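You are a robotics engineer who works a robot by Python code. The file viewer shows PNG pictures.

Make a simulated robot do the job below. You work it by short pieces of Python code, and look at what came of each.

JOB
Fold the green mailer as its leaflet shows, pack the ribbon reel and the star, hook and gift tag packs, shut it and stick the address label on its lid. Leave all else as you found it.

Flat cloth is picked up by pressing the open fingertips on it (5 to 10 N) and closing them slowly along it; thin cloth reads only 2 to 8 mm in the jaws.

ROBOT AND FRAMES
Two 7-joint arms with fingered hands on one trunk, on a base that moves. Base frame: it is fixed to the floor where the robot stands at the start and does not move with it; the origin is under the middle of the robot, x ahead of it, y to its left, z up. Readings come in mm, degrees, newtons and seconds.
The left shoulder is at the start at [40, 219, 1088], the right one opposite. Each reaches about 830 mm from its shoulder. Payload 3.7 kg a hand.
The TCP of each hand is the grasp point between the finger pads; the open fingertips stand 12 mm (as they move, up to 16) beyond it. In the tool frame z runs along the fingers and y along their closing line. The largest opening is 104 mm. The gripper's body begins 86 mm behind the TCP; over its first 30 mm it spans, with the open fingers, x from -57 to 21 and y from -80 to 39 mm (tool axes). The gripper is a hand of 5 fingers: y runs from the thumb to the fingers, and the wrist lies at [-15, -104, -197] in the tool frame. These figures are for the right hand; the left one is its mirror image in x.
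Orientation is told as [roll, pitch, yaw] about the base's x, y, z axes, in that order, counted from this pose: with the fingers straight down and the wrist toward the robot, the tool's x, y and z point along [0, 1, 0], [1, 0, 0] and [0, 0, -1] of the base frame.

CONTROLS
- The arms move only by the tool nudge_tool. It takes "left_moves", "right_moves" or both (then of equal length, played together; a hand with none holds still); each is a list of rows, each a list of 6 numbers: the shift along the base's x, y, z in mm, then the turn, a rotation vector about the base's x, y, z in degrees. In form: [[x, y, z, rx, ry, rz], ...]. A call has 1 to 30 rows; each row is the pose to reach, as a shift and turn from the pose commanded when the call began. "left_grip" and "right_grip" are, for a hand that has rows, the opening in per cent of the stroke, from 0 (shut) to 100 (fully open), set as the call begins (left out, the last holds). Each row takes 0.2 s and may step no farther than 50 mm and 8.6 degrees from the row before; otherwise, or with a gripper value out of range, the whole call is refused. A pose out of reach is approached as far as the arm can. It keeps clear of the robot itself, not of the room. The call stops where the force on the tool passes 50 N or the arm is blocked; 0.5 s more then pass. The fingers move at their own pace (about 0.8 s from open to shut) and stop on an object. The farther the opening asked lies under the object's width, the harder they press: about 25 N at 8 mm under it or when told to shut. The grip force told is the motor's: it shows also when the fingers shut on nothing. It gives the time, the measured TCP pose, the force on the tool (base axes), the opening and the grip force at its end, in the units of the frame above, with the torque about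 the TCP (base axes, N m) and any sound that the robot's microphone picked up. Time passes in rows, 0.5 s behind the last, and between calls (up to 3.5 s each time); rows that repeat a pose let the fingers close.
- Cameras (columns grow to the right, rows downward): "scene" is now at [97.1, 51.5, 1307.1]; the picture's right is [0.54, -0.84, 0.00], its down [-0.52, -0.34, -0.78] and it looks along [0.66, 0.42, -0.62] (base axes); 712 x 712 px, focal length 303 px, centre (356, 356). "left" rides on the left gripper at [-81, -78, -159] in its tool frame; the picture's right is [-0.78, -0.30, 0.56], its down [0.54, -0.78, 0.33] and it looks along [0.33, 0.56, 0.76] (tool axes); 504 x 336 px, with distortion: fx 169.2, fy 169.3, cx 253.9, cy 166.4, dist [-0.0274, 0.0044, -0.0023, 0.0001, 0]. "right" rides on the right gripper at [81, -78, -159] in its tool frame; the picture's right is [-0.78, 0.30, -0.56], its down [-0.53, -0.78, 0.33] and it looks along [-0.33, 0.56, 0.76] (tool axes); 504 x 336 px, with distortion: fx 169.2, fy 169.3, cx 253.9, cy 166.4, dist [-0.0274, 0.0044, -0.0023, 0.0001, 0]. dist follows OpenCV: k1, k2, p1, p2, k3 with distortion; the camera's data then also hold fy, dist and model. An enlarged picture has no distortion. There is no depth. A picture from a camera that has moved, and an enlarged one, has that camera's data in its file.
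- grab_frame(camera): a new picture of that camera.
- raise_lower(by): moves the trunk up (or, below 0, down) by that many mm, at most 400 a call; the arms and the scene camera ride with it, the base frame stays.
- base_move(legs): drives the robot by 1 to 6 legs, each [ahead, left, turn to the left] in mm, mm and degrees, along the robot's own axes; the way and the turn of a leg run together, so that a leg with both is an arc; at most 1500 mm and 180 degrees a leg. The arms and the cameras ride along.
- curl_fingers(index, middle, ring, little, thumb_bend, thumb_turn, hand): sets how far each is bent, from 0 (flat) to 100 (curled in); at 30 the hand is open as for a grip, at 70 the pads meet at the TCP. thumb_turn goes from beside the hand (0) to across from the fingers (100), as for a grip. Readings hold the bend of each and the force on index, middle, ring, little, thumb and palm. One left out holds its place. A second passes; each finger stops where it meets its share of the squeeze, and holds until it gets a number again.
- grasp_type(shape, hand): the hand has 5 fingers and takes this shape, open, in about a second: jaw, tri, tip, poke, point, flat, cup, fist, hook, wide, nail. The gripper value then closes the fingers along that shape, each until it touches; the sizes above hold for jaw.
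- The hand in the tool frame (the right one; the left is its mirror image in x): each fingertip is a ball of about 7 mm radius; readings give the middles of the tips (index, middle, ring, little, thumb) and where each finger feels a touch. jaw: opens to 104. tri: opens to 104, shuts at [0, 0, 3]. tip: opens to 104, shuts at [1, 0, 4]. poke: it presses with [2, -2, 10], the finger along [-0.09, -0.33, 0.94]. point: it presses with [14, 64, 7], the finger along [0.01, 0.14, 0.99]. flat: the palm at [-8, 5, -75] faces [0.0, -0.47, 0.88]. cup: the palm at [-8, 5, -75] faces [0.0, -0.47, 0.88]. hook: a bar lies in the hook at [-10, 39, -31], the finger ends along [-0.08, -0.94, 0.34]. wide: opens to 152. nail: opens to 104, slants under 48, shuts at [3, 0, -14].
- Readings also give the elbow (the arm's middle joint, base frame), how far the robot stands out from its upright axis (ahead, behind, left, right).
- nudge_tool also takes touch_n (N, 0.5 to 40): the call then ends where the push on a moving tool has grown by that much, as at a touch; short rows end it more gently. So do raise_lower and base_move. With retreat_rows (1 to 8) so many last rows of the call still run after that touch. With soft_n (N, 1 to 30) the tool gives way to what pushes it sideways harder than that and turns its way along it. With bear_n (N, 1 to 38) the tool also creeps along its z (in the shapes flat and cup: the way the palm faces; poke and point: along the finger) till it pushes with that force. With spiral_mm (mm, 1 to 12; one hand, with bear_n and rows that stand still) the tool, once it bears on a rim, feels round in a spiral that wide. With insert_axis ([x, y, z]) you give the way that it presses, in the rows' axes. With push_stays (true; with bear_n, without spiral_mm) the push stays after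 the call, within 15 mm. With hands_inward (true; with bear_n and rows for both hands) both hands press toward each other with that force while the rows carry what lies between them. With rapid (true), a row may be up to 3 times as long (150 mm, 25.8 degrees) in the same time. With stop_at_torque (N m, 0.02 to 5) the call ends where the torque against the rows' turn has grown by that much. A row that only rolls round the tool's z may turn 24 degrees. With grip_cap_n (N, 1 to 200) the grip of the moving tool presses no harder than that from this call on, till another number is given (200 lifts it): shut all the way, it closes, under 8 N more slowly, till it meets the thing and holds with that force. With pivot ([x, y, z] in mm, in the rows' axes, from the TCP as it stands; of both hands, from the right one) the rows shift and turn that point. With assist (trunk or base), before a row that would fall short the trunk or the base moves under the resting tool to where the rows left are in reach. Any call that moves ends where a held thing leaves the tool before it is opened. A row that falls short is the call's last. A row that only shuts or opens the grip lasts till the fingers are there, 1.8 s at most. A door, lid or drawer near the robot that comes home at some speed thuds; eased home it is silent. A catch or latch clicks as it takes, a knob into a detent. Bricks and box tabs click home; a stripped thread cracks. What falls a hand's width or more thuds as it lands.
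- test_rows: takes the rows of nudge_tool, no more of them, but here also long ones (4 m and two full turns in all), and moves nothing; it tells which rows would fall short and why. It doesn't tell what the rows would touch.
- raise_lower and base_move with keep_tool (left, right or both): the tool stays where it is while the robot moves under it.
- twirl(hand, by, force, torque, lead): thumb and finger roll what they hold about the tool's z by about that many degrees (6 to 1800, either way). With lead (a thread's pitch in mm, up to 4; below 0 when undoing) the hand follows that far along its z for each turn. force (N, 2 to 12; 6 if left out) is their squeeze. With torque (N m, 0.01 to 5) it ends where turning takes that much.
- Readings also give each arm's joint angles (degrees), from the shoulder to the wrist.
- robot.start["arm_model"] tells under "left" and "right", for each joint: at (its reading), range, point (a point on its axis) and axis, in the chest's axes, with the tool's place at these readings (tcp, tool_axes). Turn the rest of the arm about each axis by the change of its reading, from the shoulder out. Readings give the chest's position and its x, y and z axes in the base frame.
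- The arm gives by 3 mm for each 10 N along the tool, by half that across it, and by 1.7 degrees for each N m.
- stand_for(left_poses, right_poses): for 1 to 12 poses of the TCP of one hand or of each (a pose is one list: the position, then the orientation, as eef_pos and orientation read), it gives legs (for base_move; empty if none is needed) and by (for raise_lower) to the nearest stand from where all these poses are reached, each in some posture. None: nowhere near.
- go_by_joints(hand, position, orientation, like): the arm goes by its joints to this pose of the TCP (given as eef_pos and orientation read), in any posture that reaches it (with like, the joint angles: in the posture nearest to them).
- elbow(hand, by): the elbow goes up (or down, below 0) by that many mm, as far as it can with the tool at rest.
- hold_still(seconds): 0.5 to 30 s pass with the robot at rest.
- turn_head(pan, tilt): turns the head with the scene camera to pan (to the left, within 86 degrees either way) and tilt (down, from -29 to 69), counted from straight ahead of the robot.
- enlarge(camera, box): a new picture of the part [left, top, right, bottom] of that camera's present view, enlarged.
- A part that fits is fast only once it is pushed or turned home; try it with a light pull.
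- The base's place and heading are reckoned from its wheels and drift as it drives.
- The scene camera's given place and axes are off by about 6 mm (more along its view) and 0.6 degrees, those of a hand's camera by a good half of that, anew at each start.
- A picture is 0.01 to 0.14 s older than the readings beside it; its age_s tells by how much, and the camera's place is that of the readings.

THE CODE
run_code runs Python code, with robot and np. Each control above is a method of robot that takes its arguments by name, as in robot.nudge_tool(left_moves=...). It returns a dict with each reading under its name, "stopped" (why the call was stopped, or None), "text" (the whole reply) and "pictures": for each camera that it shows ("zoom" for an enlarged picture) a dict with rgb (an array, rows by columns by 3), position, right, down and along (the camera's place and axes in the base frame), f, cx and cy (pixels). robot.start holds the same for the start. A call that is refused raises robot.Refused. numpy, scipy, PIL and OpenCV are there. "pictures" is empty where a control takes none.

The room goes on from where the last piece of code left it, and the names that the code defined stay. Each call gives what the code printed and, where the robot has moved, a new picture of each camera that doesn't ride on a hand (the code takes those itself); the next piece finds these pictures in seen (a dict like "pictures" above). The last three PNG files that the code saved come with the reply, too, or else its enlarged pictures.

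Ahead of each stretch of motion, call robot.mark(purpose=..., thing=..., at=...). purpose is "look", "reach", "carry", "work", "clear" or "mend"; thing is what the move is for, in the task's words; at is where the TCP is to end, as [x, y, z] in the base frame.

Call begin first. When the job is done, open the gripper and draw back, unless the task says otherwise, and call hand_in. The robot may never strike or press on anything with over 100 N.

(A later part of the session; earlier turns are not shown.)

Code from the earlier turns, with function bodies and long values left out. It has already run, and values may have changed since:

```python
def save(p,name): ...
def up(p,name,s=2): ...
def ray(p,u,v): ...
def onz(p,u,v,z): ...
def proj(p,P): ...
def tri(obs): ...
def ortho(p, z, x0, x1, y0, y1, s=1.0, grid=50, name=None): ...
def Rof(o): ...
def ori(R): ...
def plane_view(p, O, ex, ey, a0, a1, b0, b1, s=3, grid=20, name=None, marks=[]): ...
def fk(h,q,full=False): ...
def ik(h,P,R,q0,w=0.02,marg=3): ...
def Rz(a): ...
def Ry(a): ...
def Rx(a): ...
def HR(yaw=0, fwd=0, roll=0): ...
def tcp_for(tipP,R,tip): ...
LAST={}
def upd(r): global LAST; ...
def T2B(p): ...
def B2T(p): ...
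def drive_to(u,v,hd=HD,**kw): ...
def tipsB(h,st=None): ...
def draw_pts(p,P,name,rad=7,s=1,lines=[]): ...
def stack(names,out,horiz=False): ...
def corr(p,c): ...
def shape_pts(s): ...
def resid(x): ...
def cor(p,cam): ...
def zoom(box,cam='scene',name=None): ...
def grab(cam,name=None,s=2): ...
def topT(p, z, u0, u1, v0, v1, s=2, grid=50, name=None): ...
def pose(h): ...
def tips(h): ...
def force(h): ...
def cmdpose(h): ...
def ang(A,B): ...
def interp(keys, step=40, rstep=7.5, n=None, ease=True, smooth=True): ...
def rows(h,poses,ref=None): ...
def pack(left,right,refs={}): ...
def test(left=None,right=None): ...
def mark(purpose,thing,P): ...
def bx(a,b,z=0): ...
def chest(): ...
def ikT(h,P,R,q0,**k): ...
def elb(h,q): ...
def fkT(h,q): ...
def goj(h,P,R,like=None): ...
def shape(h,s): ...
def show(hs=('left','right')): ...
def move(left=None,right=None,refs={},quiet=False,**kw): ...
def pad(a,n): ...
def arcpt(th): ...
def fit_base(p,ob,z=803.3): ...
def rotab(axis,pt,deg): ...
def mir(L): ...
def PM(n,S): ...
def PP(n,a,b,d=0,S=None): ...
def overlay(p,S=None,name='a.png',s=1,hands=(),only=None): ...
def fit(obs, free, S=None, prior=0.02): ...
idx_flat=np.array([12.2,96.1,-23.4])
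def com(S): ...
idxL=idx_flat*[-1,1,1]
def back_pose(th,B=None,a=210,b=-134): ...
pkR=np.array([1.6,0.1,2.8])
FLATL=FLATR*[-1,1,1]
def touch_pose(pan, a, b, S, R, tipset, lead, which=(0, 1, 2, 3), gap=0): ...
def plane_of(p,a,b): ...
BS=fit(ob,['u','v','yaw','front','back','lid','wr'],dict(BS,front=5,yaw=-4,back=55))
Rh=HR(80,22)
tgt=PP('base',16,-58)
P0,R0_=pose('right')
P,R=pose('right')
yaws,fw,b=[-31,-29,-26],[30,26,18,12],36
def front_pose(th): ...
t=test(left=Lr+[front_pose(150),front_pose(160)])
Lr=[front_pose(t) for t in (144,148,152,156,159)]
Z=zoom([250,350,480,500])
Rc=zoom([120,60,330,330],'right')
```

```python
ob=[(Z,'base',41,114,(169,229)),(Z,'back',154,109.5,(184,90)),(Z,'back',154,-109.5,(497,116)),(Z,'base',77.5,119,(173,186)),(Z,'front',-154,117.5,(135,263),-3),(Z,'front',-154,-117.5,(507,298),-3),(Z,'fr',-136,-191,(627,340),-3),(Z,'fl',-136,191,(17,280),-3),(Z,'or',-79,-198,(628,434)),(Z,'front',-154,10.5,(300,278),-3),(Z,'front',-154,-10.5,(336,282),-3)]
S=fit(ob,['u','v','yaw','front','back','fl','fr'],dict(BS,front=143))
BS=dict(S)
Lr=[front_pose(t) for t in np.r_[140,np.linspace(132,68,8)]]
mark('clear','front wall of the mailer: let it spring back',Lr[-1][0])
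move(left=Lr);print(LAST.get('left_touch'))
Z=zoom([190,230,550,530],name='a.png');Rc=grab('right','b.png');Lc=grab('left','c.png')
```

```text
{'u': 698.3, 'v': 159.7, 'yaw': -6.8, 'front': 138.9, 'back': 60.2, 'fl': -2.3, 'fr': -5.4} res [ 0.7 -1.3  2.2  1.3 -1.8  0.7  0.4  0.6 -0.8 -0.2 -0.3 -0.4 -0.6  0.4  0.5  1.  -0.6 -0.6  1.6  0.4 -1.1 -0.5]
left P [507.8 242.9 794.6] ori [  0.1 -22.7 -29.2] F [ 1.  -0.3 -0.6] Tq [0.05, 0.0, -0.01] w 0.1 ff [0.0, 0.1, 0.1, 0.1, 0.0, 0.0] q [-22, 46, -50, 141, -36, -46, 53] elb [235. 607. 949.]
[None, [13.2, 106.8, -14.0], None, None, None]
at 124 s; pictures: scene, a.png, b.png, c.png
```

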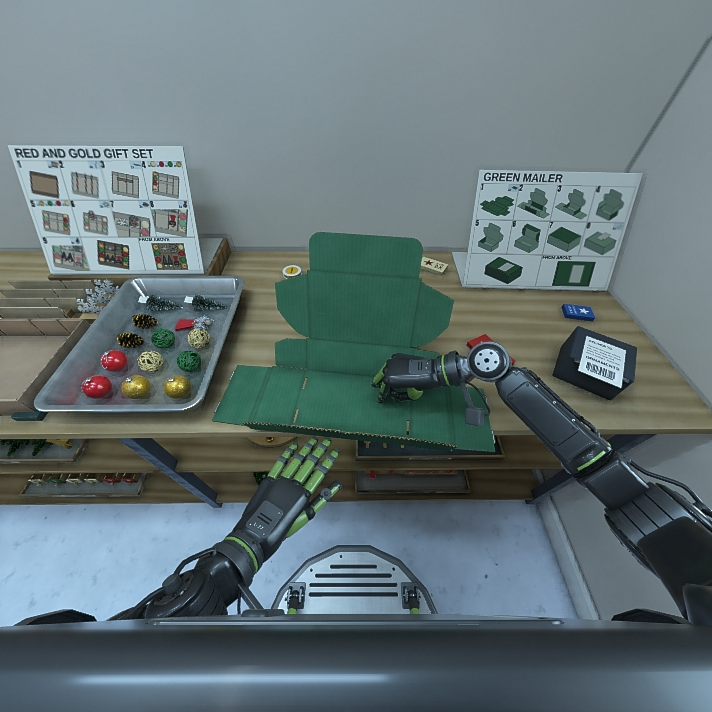

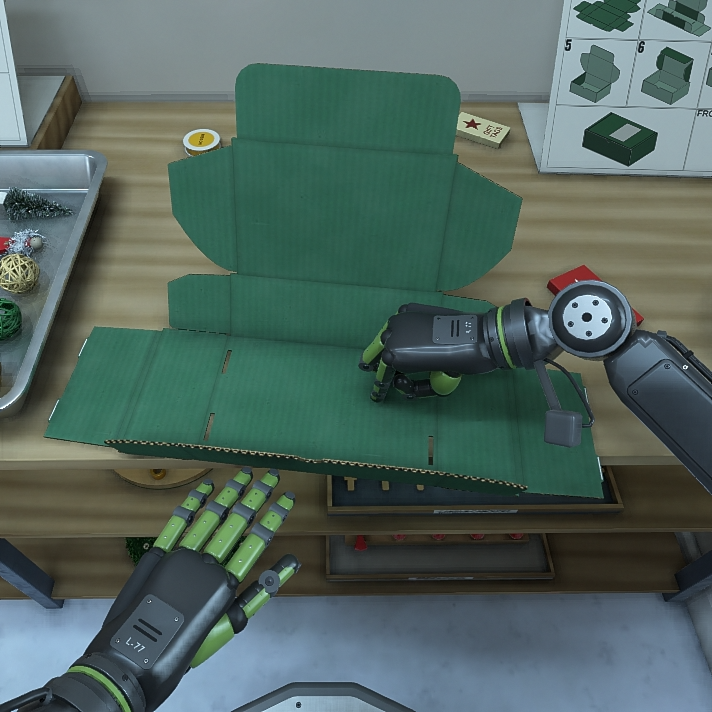

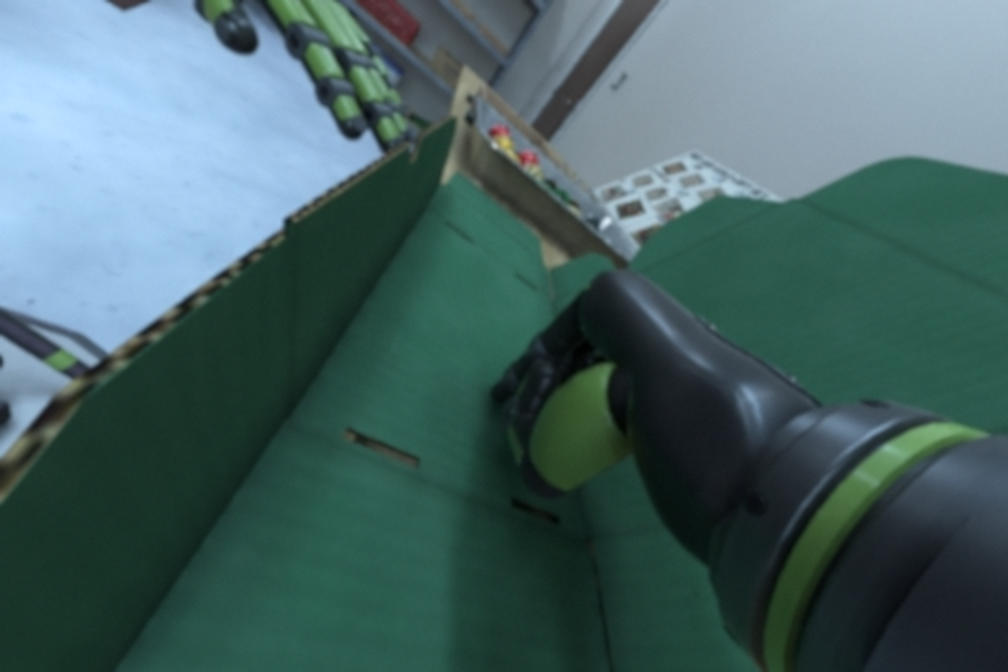

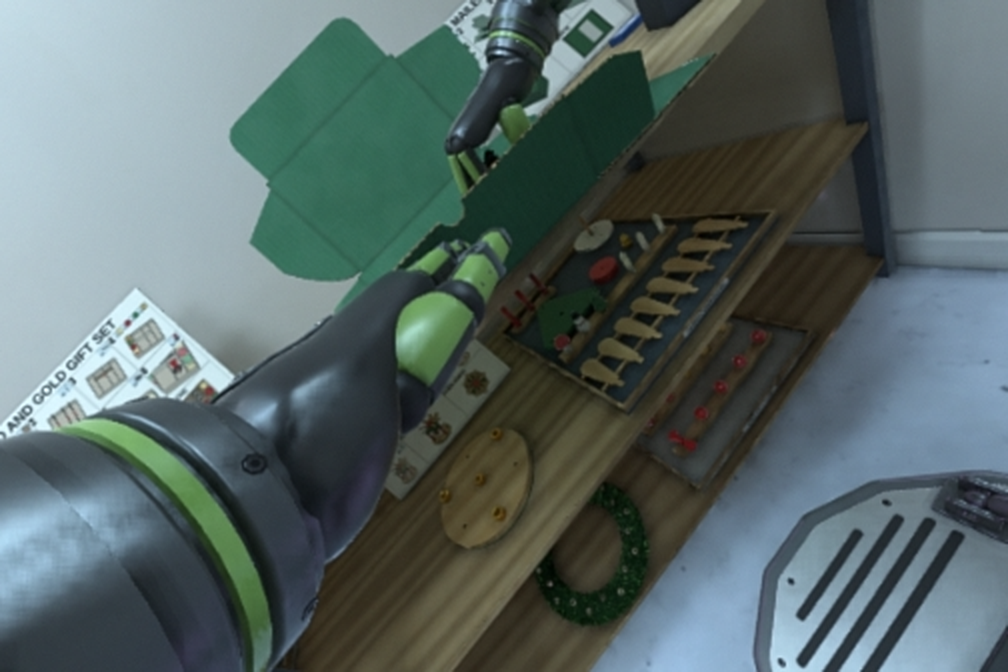

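```python
ob=[(Z,'base',41,114,(227,362)),(Z,'base',-41,114,(209,426)),(Z,'base',-41,-114,(431,450)),(Z,'il',-72,279.5,(44,436)),(Z,'il',72,279.5,(94,327)),(Z,'ir',-72,-279.5,(603,497)),
(Z,'fl',-136,191,(104,441),-1.5),(Z,'fr',-136,-191,(526,487),-1.5),(Rc,'front',-154,-117.5,(144,110)),(Lc,'fr',-136,-191,(319,25),-3),(Lc,'front',-154,-10.5,(231,98),-3),(Lc,'ir',-72,-279.5,(356,27.5)),
(Z,'back',154,109.5,(238,272)),(Z,'back',154,-109.5,(440,291)),(Z,'lid',305,109.5,(232,138)),(Z,'lid',305,-109.5,(458,155)),(Z,'wr',275,-177.5,(522,198)),(Lc,'wl',275,177.5,(124.5,121))]
BS=fit(ob,['u','v','yaw','front','back','lid','wr','fl','fr'],dict(BS,front=80));overlay(Z)
```

```text
{'u': 699.9, 'v': 160.8, 'yaw': -7.3, 'front': 72.3, 'back': 60.2, 'lid': 10.4, 'wr': 16.8, 'fl': -0.3, 'fr': 0.5} res [ 0.2 -1.   0.8 -0.2 -0.6 -0.7  0.2 -0.2  0.8 -1.4  0.1  0.2  1.   0.3  0.9 -0.5 -0.1  0.7  1.2 -0.2 -0.4  2.9  1.8 -1.9  0.3  2.2 -4.7  0.8  1.3
  1.2 -1.3  0.8 -0.3 -0.1  0.3  0.4]
at 124 s; pictures: a.png
```

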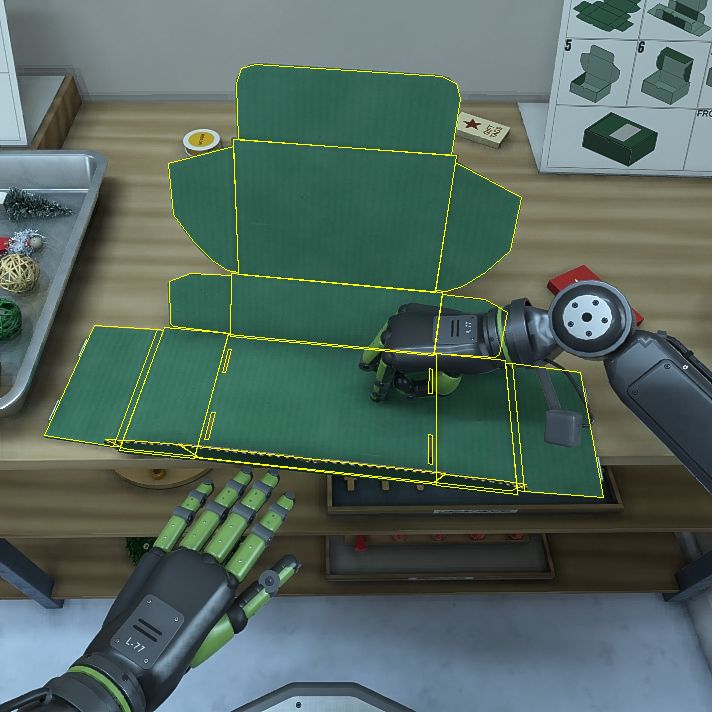

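```python
def curl(h,**k):
    r=upd(robot.curl_fingers(hand=h,**k));print(r['stopped'],LAST[h+'_bend'],LAST[h+'_fingertips'],LAST[h+'_finger forces']);return r
def ear_pose(n,e,yaw,S=None,h=24,r=56,tip=None,fwd=-17,gap=0):
    S=dict(S or BS);S[n]=e;sa=-1 if n[0]=='f' else 1;sb=1 if n[1]=='l' else -1
    R=HR(yaw+S['yaw'],fwd);tip=(idxL if sb>0 else idx_flat) if tip is None else tip
    return tcp_for(PP(n,sa*(77.5+h),sb*(117.5+r),-9.5-gap,S),R,tip),R
es=np.r_[np.linspace(0,140,15),146,150]
def fl_pose(e): return ear_pose('fl',e,np.interp(e,[0,60,150],[-62,-80,-95]),dict(BS,front=np.interp(e,[100,150],[72,64])))
E=[fl_pose(e) for e in es]
P0,R0_=pose('left');E0=fl_pose(-18)
A=interp([(P0,R0_),(E0[0]+[-25,-20,25],HR(-55,0)),E0],step=30)
t=test(left=A+E);print(len(A),E0[0]+E0[1]@idxL,E[-1][0]+E[-1][1]@idxL)
if 'every row' in t['text']:
    mark('reach','front left ear of the mailer',E0[0])
    curl('left',index=0,middle=92,ring=92,little=92,thumb_bend=100,thumb_turn=95)
    move(left=A);print(tips('left'),LAST['left_fingertips'])
    Z=zoom([150,300,400,520]);overlay(Z,hands=['left'])
```

```text
TEST: left hand would fall short: row 2, 3, 4, 5, 6, 7, 8, 9 (row 2: joint 4 at its end (1 is at the shoulder); short by 18.0 mm and 2.0 degrees; another posture of the arm reaches the last pose; with assist the robot looks for a place from which the rows are in reach)
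left fingertips at the last pose, as now bent (base frame): [[391.0, 576.0, 840.0], [416.0, 577.0, 833.0], [433.0, 591.0, 839.0], [446.0, 617.0, 858.0], [353.0, 592.0, 874.0]]
12 [613.5 341.5 816.9] [653.  240.4 838.7]
at 124 s; pictures: scene
```

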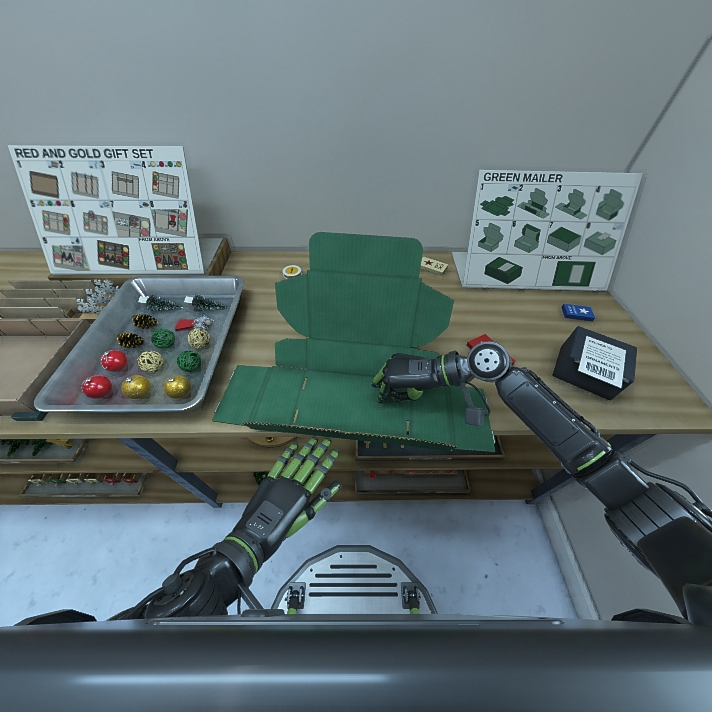

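```python
def tipway(h,keys,tip,start=None,**k):
    # keys: (tip position, R); starts from the present pose
    P,R=start or pose(h);ks=[(P+R@tip,R)]+[(np.array(p,float),r) for p,r in keys]
    return [(p-r@tip,r) for p,r in interp(ks,**k)]
def astip(ps,tip): return (ps[0]+ps[1]@tip,ps[1])
def fl_pose(e): return ear_pose('fl',e,np.interp(e,[0,60,150],[-68,-82,-95]),dict(BS,front=np.interp(e,[100,150],[72,64])))
E=[fl_pose(e) for e in es];E0=fl_pose(-16)
A=tipway('left',[([585,225,850],HR(-52,20)),([592,300,835],HR(-72,2)),astip(E0,idxL)],idxL,step=30)
t=test(left=A+E);print(len(A))
if 'every row' in t['text']:
    mark('reach','front left ear of the mailer',E0[0])
    curl('left',index=0,middle=92,ring=92,little=92,thumb_bend=100,thumb_turn=95)
    move(left=A);print(tips('left'),LAST['left_fingertips'])
    Z=zoom([150,300,400,520]);overlay(Z,hands=['left'])
```

```text
TEST: every row is in reach
left fingertips at the last pose, as now bent (base frame): [[391.0, 576.0, 840.0], [416.0, 577.0, 833.0], [433.0, 591.0, 839.0], [446.0, 617.0, 858.0], [353.0, 592.0, 874.0]]
12
None [0.0, 29.0, 36.0, 43.0, 100.0, 23.0] [[-12.6, 96.6, -24.7], [12.0, 57.1, 9.0], [32.3, 50.0, 2.4], [60.9, 42.6, -16.1], [-37.5, 41.5, -45.7]] [0.1, 0.0, 0.0, 0.1, 0.0, 0.0]
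left P [601.9 442.7 823.3] ori [  0.1  16.9 -75.5] F [ 0.3  0.6 -0.4] Tq [-0.03, 0.01, 0.02] w 46.2 ff [0.0, 0.0, 0.1, 0.1, 0.0, 0.0] q [62, 75, -84, 121, 83, -58, -31] elb [ 403.  684. 1124.]
[[614.6 343.2 818.8]
 [609.7 451.4 860.2]
 [623.4 455.8 867.5]
 [641.3 455.2 877.3]
 [600.9 396.9 845.2]] [[-12.6, 96.6, -24.7], [9.7, -16.9, -33.4], [24.1, -19.8, -40.1], [41.3, -17.8, -51.0], [-12.4, 35.9, -33.8]]
at 128 s; pictures: scene, a.png
```

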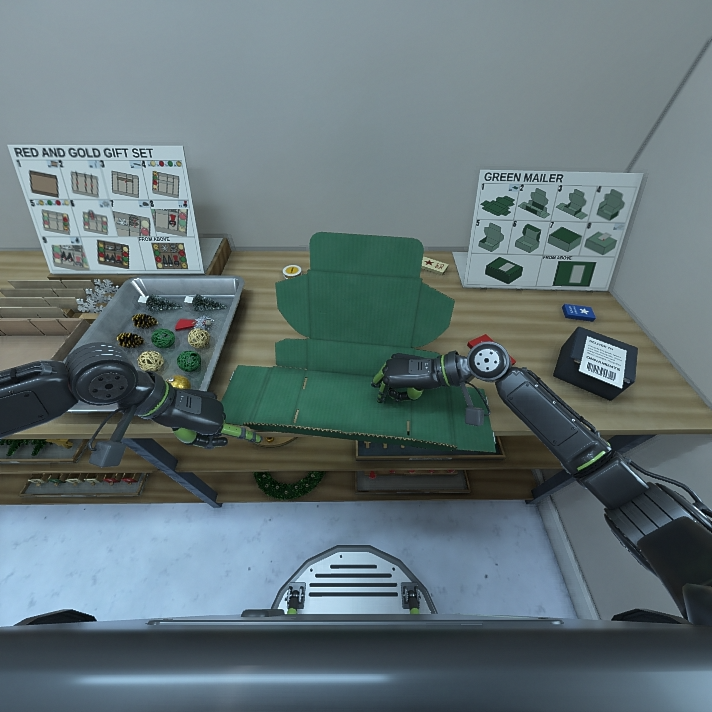

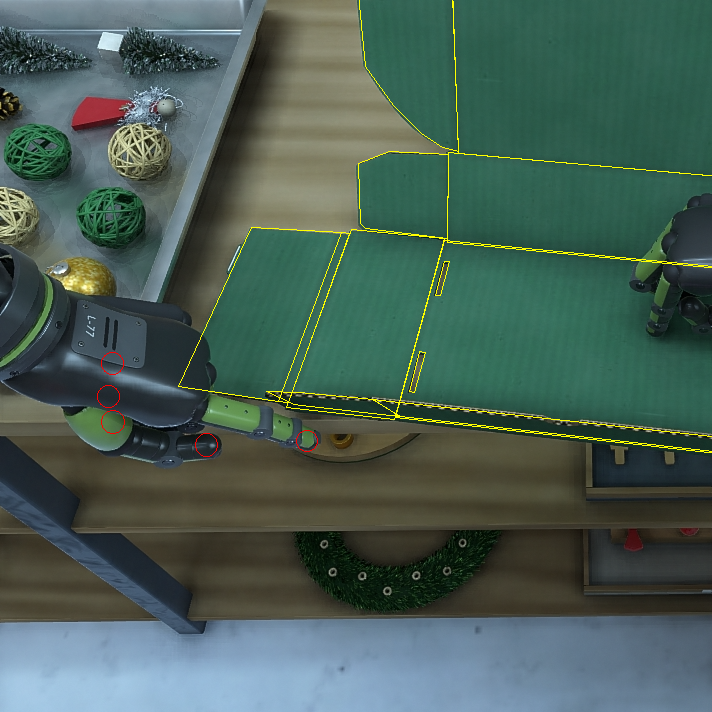

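```python
idxL=np.array(LAST['left_fingertips'][0])
def fl_pose(e): return ear_pose('fl',e,np.interp(e,[0,60,150],[-68,-82,-95]),dict(BS,front=np.interp(e,[100,150],[72,66])),h=27,r=53)
E=[fl_pose(e) for e in np.r_[-8,np.linspace(3,135,12),142,147]]
mark('work','front left ear of the mailer: fold it in',E[-1][0])
move(left=E);show(['right']);print(LAST.get('left_touch'))
Z=zoom([220,330,400,500],name='a.png');Rc=zoom([140,20,320,200],'right');up(Rc,'b.png');overlay(Z,dict(BS,front=66,fl=140),'c.png')
```

```text
left P [688.  336.2 847.2] ori [   0.3   16.9 -101.6] F [-0.8  1.5  2.7] Tq [-0.12, 0.0, -0.06] w 46.1 ff [0.0, 4.4, 4.9, 0.0, 0.0, 0.1] q [69, 48, -81, 102, 90, -73, -50] elb [ 525.  603. 1087.]
right P [707.  100.3 811.1] ori [ -0.1 -22.8  80. ] F [-0.9 -0.7  3.1] Tq [0.02, 0.03, 0.02] w 0.0 ff [3.5, 0.0, 0.0, 0.0, 0.1, 0.0] q [27, 34, -38, 95, 90, -58, -58] elb [ 434. -224.  933.]
[None, [15.9, 26.4, -30.6], [21.1, 7.5, -31.7], None, None]
at 132 s; pictures: scene, a.png, b.png, c.png
```

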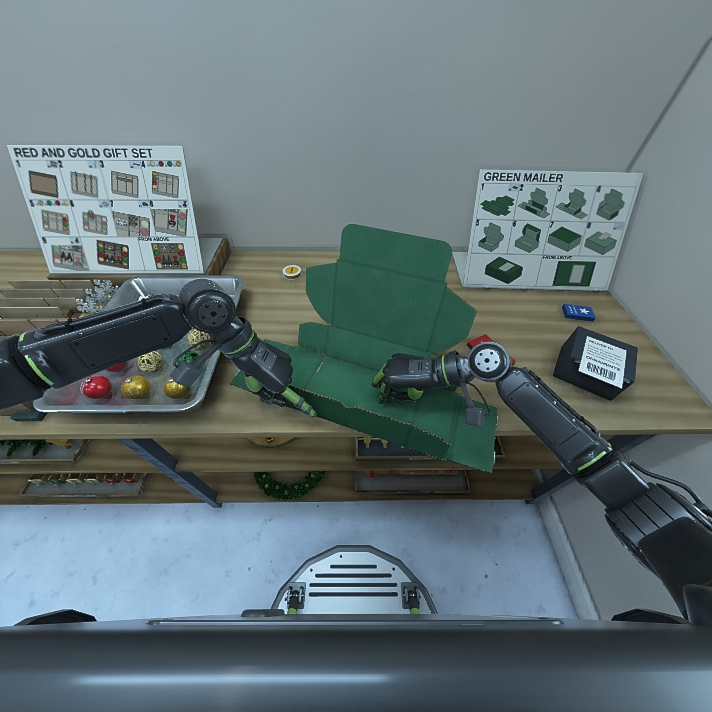

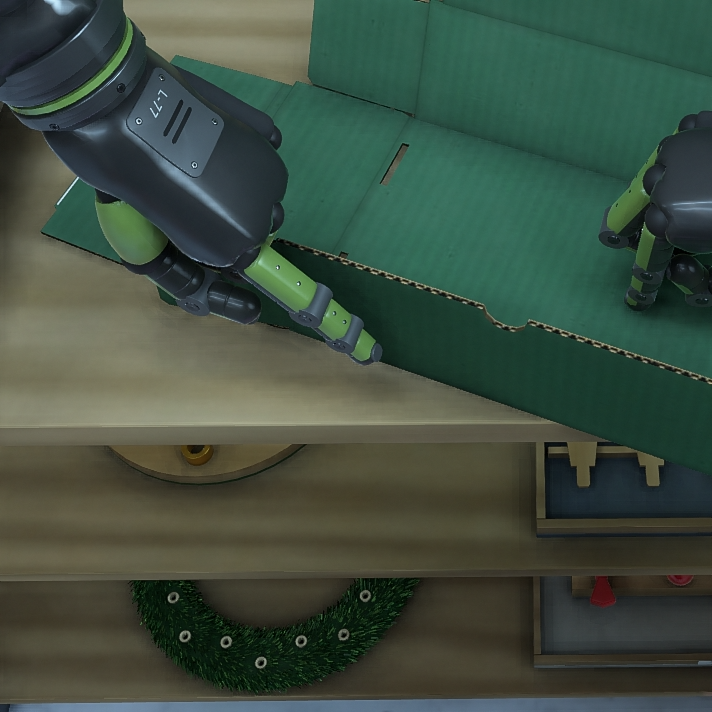

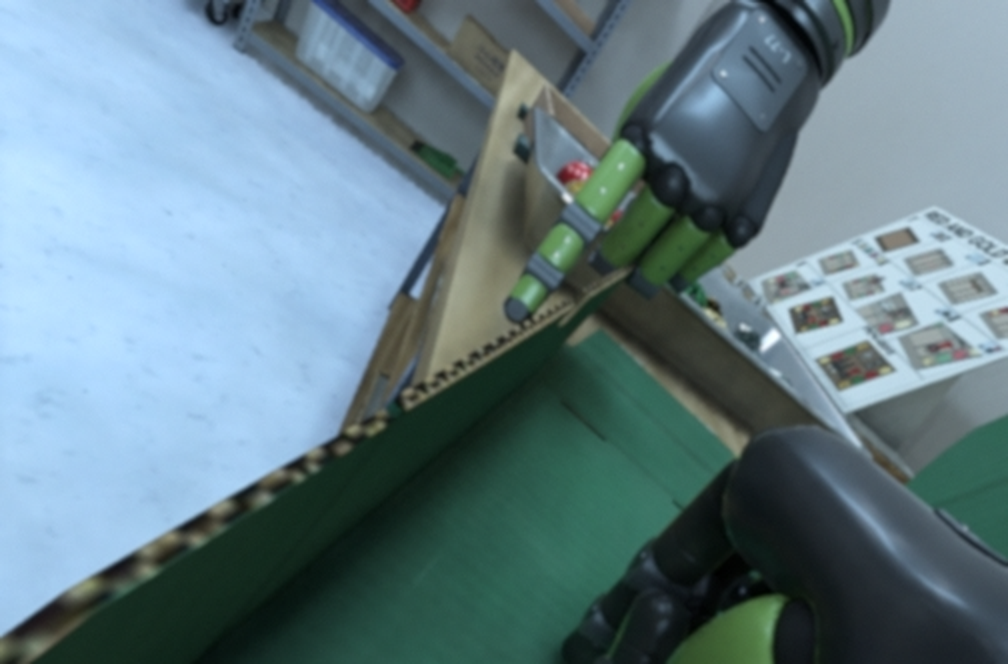

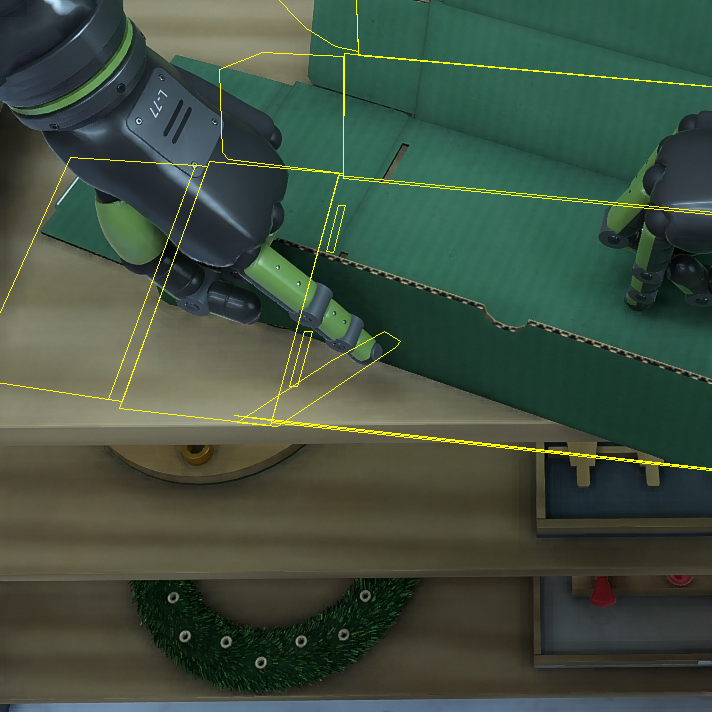

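```python
mark('mend','base of the mailer: hold it down again',pose('right')[0])
P,R=pose('right');move(right=[(P-[0,0,2],R)]*6,refs={'right':(P,R)},bear_n=24,push_stays=True)
P,R=pose('left');A=tipway('left',[(P+R@idxL+[-2,2,22],R),(P+R@idxL+[-12,40,45],HR(-96,-17))],idxL,step=15)
mark('mend','front left ear: lift the knuckles off it',A[-1][0])
move(left=A);show(['right'])
Z=zoom([190,210,550,510],name='a.png');Rc=grab('right','b.png');Lc=grab('left','c.png')
```

```text
right P [707.3 100.1 810.8] ori [ -0.3 -23.7  79.9] F [-4.2 -3.3 23.8] Tq [0.2, 0.09, 0.04] w 0.0 ff [23.4, 0.1, 0.0, 0.0, 0.0, 0.0] q [27, 33, -37, 94, 91, -58, -60] elb [ 440. -218.  932.]
left P [663.5 381.3 890.4] ori [  0.   16.7 -96. ] F [ 0.8 -0.4 -0.2] Tq [-0.01, -0.03, -0.04] w 46.1 ff [0.1, 0.0, 0.1, 0.0, 0.0, 0.0] q [72, 58, -79, 110, 94, -75, -46] elb [ 490.  641. 1116.]
right P [707.4 101.5 810.8] ori [ -0.3 -23.7  79.9] F [-4.2 -5.5 23.4] Tq [0.16, 0.13, 0.03] w 0.0 ff [23.8, 0.0, 0.0, 0.0, 0.1, 0.0] q [27, 33, -37, 94, 91, -58, -60] elb [ 438. -219.  935.]
at 135 s; pictures: scene, a.png, b.png, c.png
```

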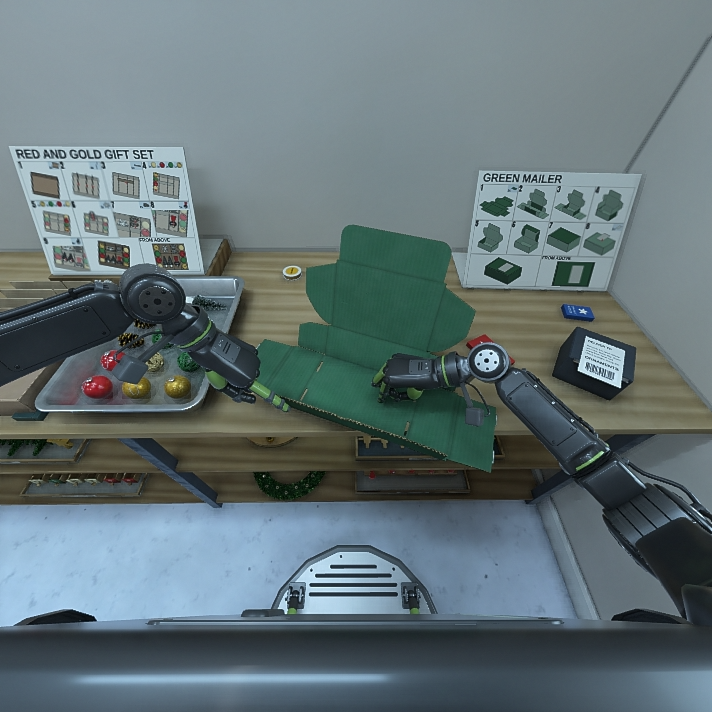

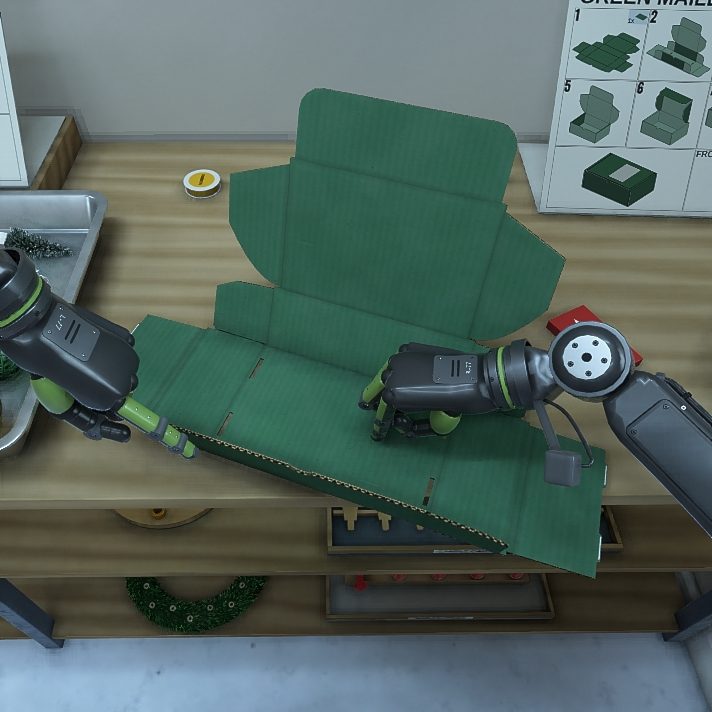

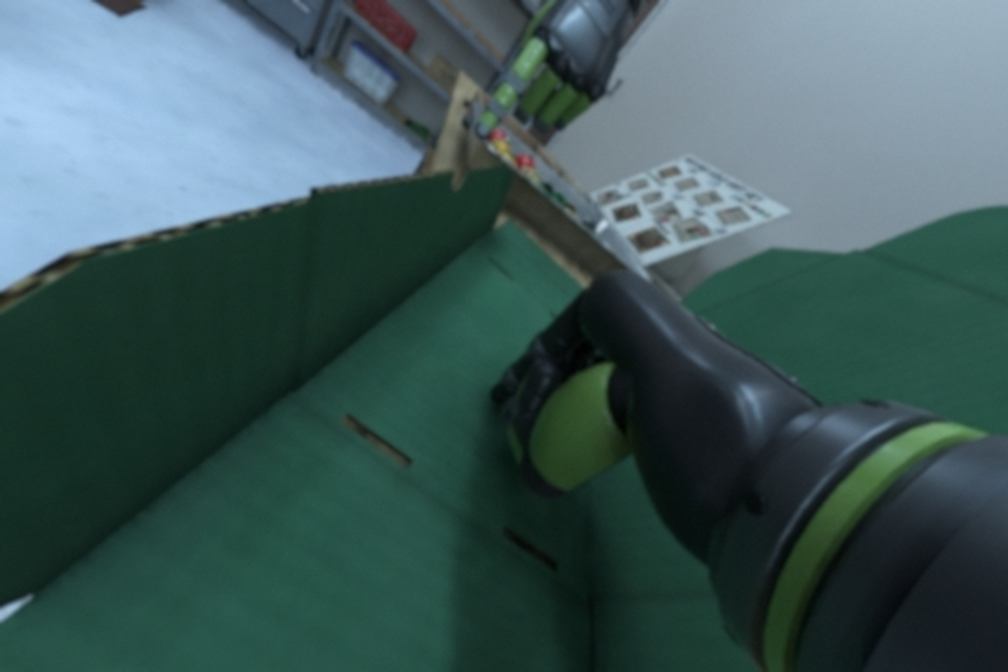

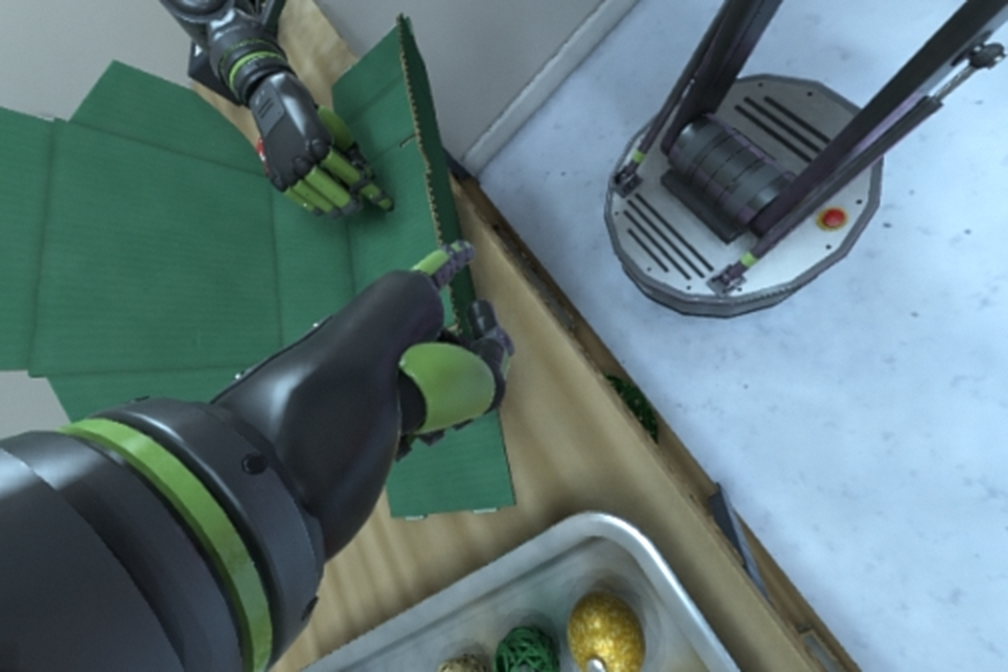

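```python
ob=[(Z,'base',41,114,(256,369)),(Z,'base',-41,114,(225,423)),(Z,'base',-41,-114,(429,491)),(Z,'il',72,279.5,(148,314)),(Z,'ir',-72,-279.5,(595,577)),(Z,'ir',72,-279.5,(606,450)),
(Z,'fr',-136,-191,(507,547),-1.5),(Rc,'front',-154,-117.5,(156.5,95)),(Rc,'fl',-136,191,(256,86)),(Lc,'il',-72,279.5,(257,252.5)),(Lc,'il',72,279.5,(195.5,259)),
(Z,'back',154,109.5,(280,286)),(Z,'back',154,-109.5,(472,340)),(Z,'lid',305,109.5,(291,158)),(Z,'lid',305,-109.5,(507,205)),(Z,'wr',275,-177.5,(566,259)),(Z,'wl',275,177.5,(230,174)),(Z,'bl',136,191,(217,286)),(Lc,'wr',275,-177.5,(57,30.5))]
BS=fit(ob,['u','v','yaw','front','back','lid','wr','fl','fr','bl'],dict(BS,yaw=-20,u=715));overlay(Z)
print(np.linalg.inv(PM('base',BS))@np.r_[tips('right')[0],1])
def fl_pose(e): return ear_pose('fl',e,np.interp(e,[0,60,150],[-55,-72,-88]),dict(BS,front=np.interp(e,[100,150],[BS['front'],66])),h=27,r=53)
for y0,fw in [(-95,-17),(-88,-17),(-80,-25),(-80,-35)]:
    P,R=ear_pose('bl',-15,y0,h=27,r=53,fwd=fw);q,e=ikT('left',P,R,LAST['left_joint angles']);print(y0,fw,P+R@idxL,np.round(q),round(e,1))
```

```text
{'u': 721.8, 'v': 146.7, 'yaw': -21.1, 'front': 72.7, 'back': 62.1, 'lid': 10.0, 'wr': 16.3, 'fl': -2.2, 'fr': -1.4, 'bl': -0.4} res [ 1.  -0.7  0.7  0.8 -0.7 -0.   0.2 -0.1 -0.4  1.  -0.6 -0.3  0.9  0.2 -1.1  2.4 -1.6  3.5 -0.9  1.  -1.5  0.6  1.2  3.  -4.6 -0.4  0.6  1.  -1.1
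  1.2 -0.5 -0.   1.   0.1 -0.  -0.  -0.4  0.6]
[  0.5 -46.3   4.7   1. ]
-95 -17 [883.6 262.8 815.6] [  78.    4.  -79.    8.   97.  -78. -115.] 43.9
-88 -17 [883.6 262.8 815.6] [  78.    5.  -79.    8.   97.  -78. -109.] 34.2
-80 -25 [883.6 262.8 815.6] [ 79.   3. -76.   8.  87. -79. -98.] 16.1
-80 -35 [883.6 262.8 815.6] [ 81.  -1. -84.   8.  85. -79. -92.] 10.7
at 135 s; pictures: a.png
```

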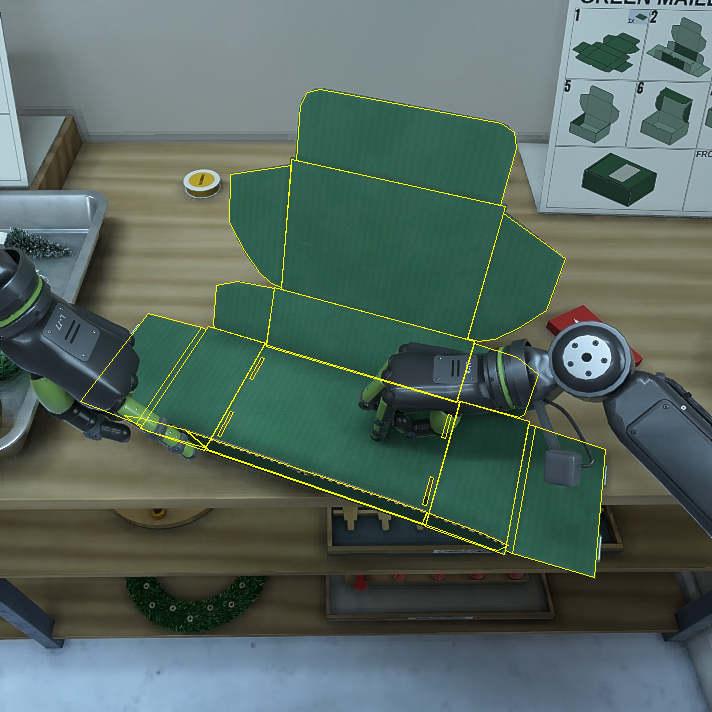

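```python
E0=fl_pose(-16);T0=astip(E0,idxL)[0];print(T0,tips('left')[0])
A=tipway('left',[((T0+tips('left')[0])/2+[-8,10,2],HR(-86,-17)),astip(E0,idxL)],idxL,step=20)
E=[fl_pose(e) for e in np.r_[-8,np.linspace(3,60,6)]]
t=test(left=A+E)
if 'every row' in t['text'] and LAST['right_finger forces'][0]>18:
    mark('work','front left ear of the mailer: fold it in',E[-1][0])
    move(left=A+E);show(['right']);print(LAST.get('left_touch'))
    Z=zoom([220,310,420,490],name='a.png');overlay(Z,dict(BS,fl=60),'c.png')
```

```text
[682.1 340.2 821. ] [640.5 283.6 886.3]
TEST: every row is in reach
left fingertips at the last pose, as now bent (base frame): [[422.0, 676.0, 840.0], [386.0, 770.0, 891.0], [399.0, 779.0, 895.0], [413.0, 788.0, 901.0], [392.0, 721.0, 867.0]]
left P [752.1 403.2 844.8] ori [ -0.2  17.1 -92.9] F [-1.   0.3  0.1] Tq [0.04, -0.01, -0.04] w 46.5 ff [1.0, 0.1, 0.0, 0.0, 0.1, 0.0] q [71, 48, -80, 85, 95, -74, -59] elb [ 529.  603. 1096.]
right P [707.6 101.7 811.1] ori [ -0.3 -23.7  79.9] F [-4.2 -4.8 24.6] Tq [0.2, 0.11, 0.04] w 0.0 ff [24.6, 0.0, 0.0, 0.0, 0.0, 0.0] q [27, 33, -37, 94, 91, -58, -60] elb [ 438. -219.  935.]
[[0.0, 103.9, -26.4], None, None, None, None]
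at 140 s; pictures: scene, a.png, c.png
```

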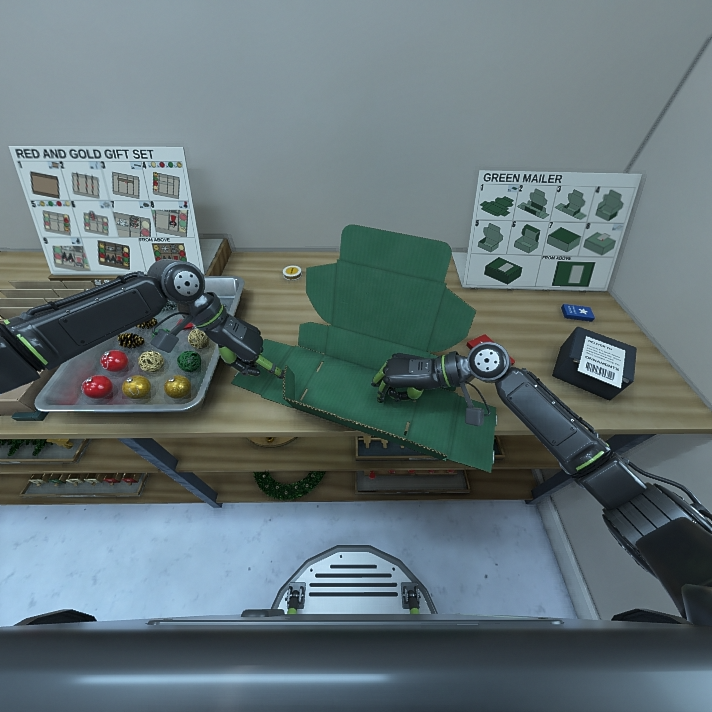

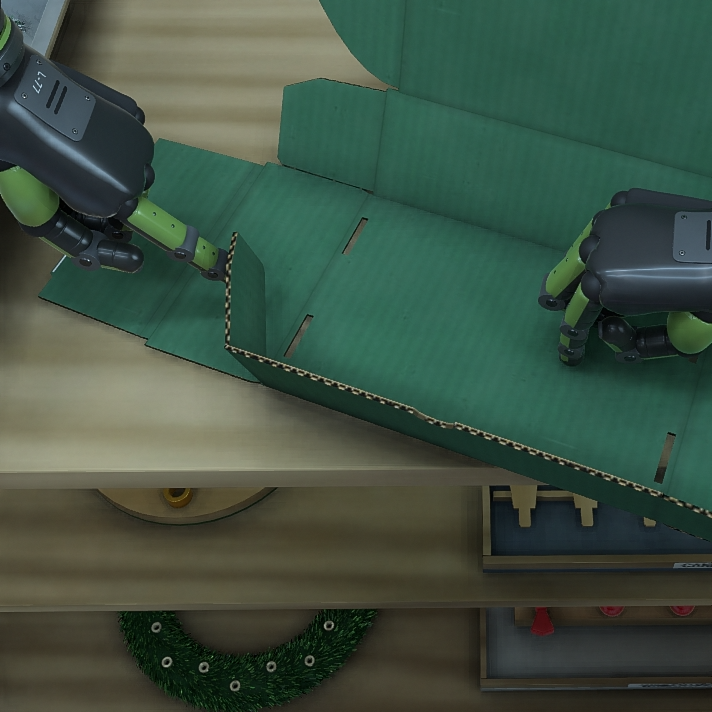

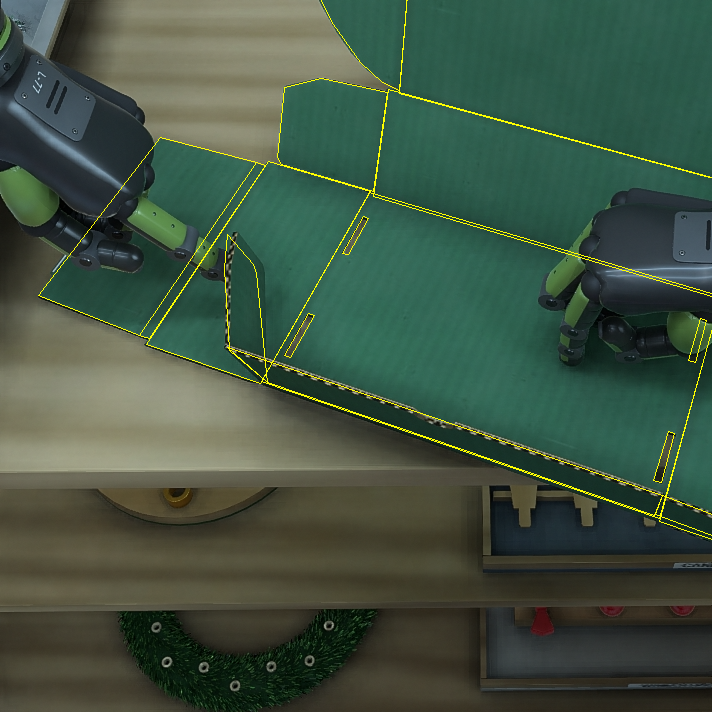

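```python
E=[fl_pose(e) for e in np.r_[np.linspace(70,138,7),146,152]]
move(left=E);show(['right']);print(LAST.get('left_touch'),LAST['left_fingertips'][0])
Z=zoom([240,320,400,470],name='a.png');overlay(Z,dict(BS,fl=140,front=66),'c.png');Rc=zoom([150,20,330,220],'right');up(Rc,'b.png')
```

```text
left P [738.4 323.9 843.2] ori [  -0.2   16.9 -109. ] F [-0.9  1.   0. ] Tq [0.01, 0.0, 0.03] w 47.6 ff [0.5, 0.0, 0.1, 0.0, 0.0, 0.1] q [71, 39, -80, 86, 94, -77, -64] elb [ 557.  564. 1088.]
right P [707.5 101.1 811. ] ori [ -0.2 -23.7  80. ] F [-5.3 -4.8 24.8] Tq [0.18, 0.07, 0.07] w 0.0 ff [24.5, 0.0, 0.0, 0.0, 0.1, 0.0] q [27, 33, -37, 94, 91, -58, -60] elb [ 438. -219.  935.]
[[-9.3, 106.3, -26.5], None, None, None, None] [-5.3, 98.6, -28.2]
at 143 s; pictures: scene, a.png, c.png, b.png
```

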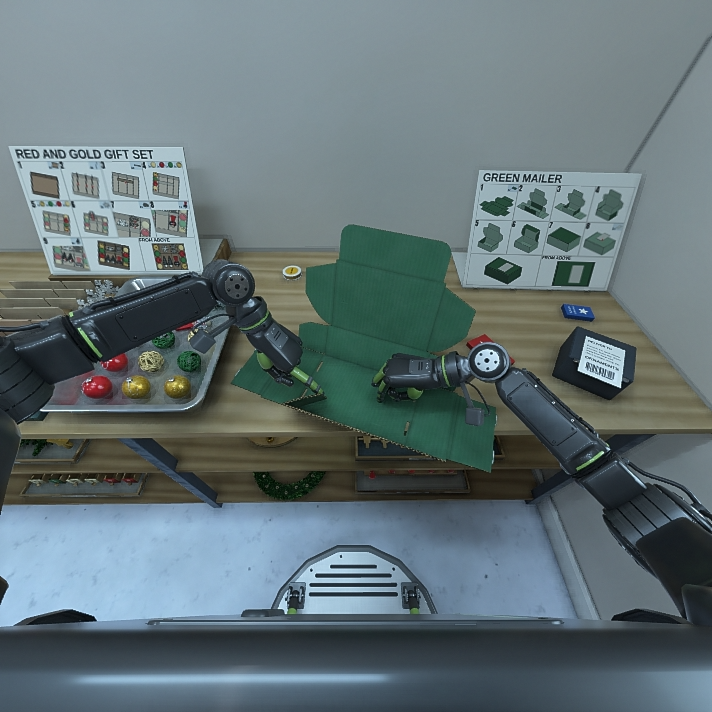

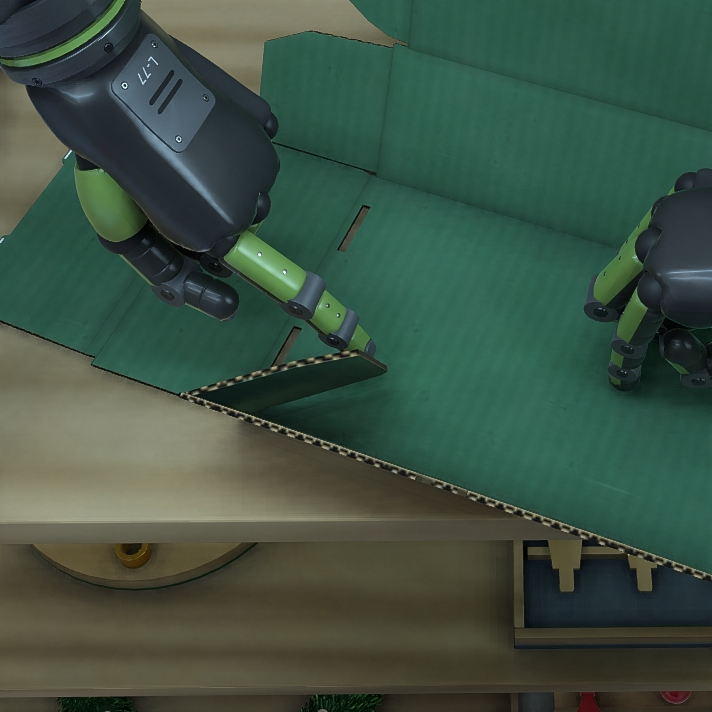

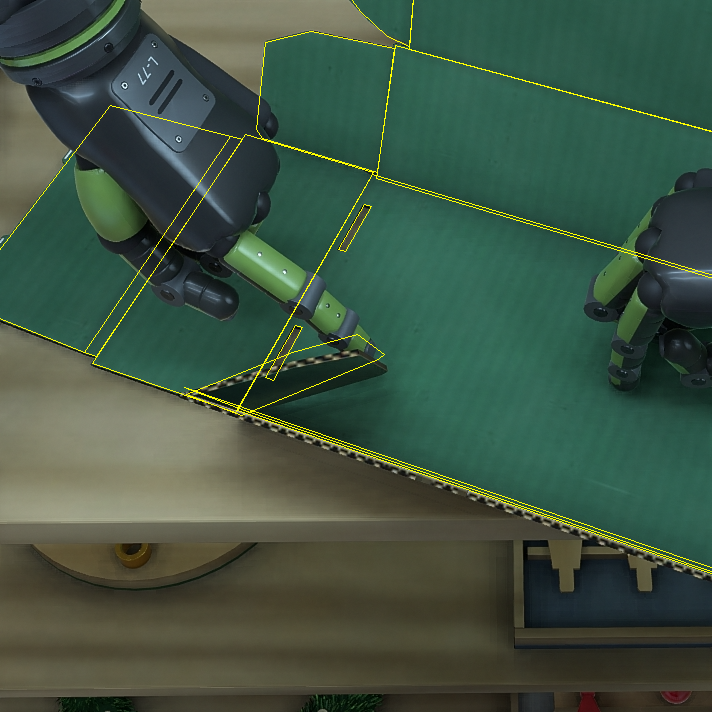

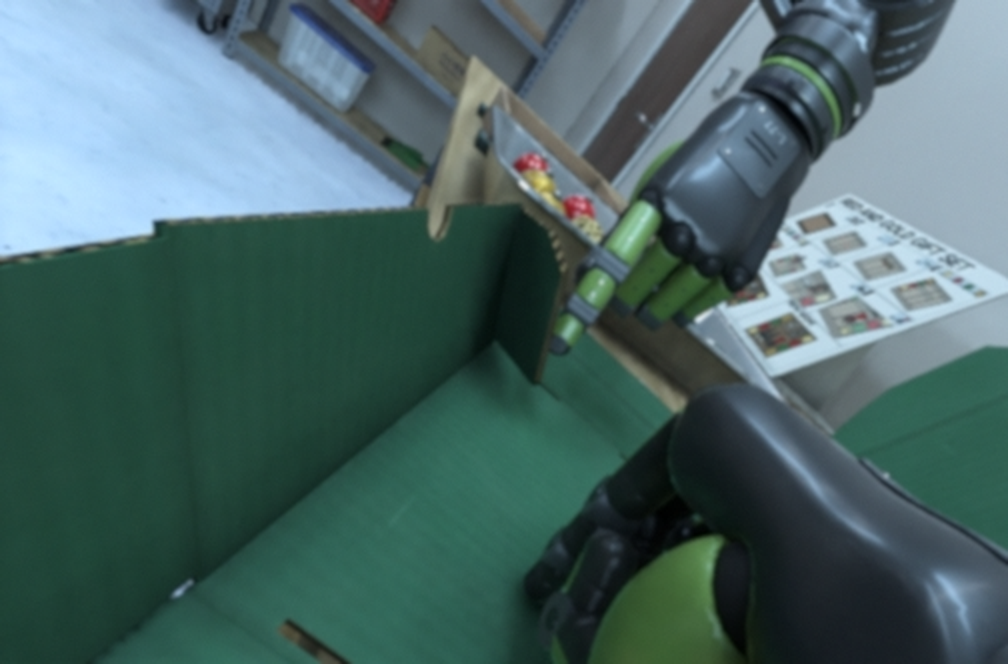

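```python
ob=[(Z,'fl',-136,191,(362,350),-1.5),(Z,'fl',-85,191,(386,367),-1.5),(Z,'front',-154,117.5,(181,396),-1.5),(Rc,'fl',-85,191,(269,190),-1.5),(Rc,'front',-154,-117.5,(79,111))]
S=fit(ob,['front','fl'],dict(BS,fl=143,front=64))
BS['front']=S['front']
def fl_pose(e,gap=0): return ear_pose('fl',e,np.interp(e,[0,60,150],[-55,-72,-88]),BS,h=27,r=53,gap=gap)
E=[fl_pose(e) for e in (140,128,114,100,88,76)];E+=[fl_pose(72,10)]
mark('clear','front left ear: let it spring back',E[-1][0])
move(left=E)
Z=zoom([220,310,420,490],name='a.png');overlay(Z,dict(BS,fl=80),'c.png')
```

```text
{'front': 64.1, 'fl': 145.7} res [-3.2  1.2  1.  -0.4  0.4  0.2  0.7  1.4 -0.2  4.5]
left P [752.5 406.  849.1] ori [  0.   17.  -95.7] F [-0.1  0.3  0.6] Tq [0.01, -0.02, 0.0] w 47.2 ff [0.0, 0.0, 0.0, 0.0, 0.1, 0.0] q [71, 48, -79, 85, 95, -75, -62] elb [ 525.  606. 1098.]
at 145 s; pictures: scene, a.png, c.png
```

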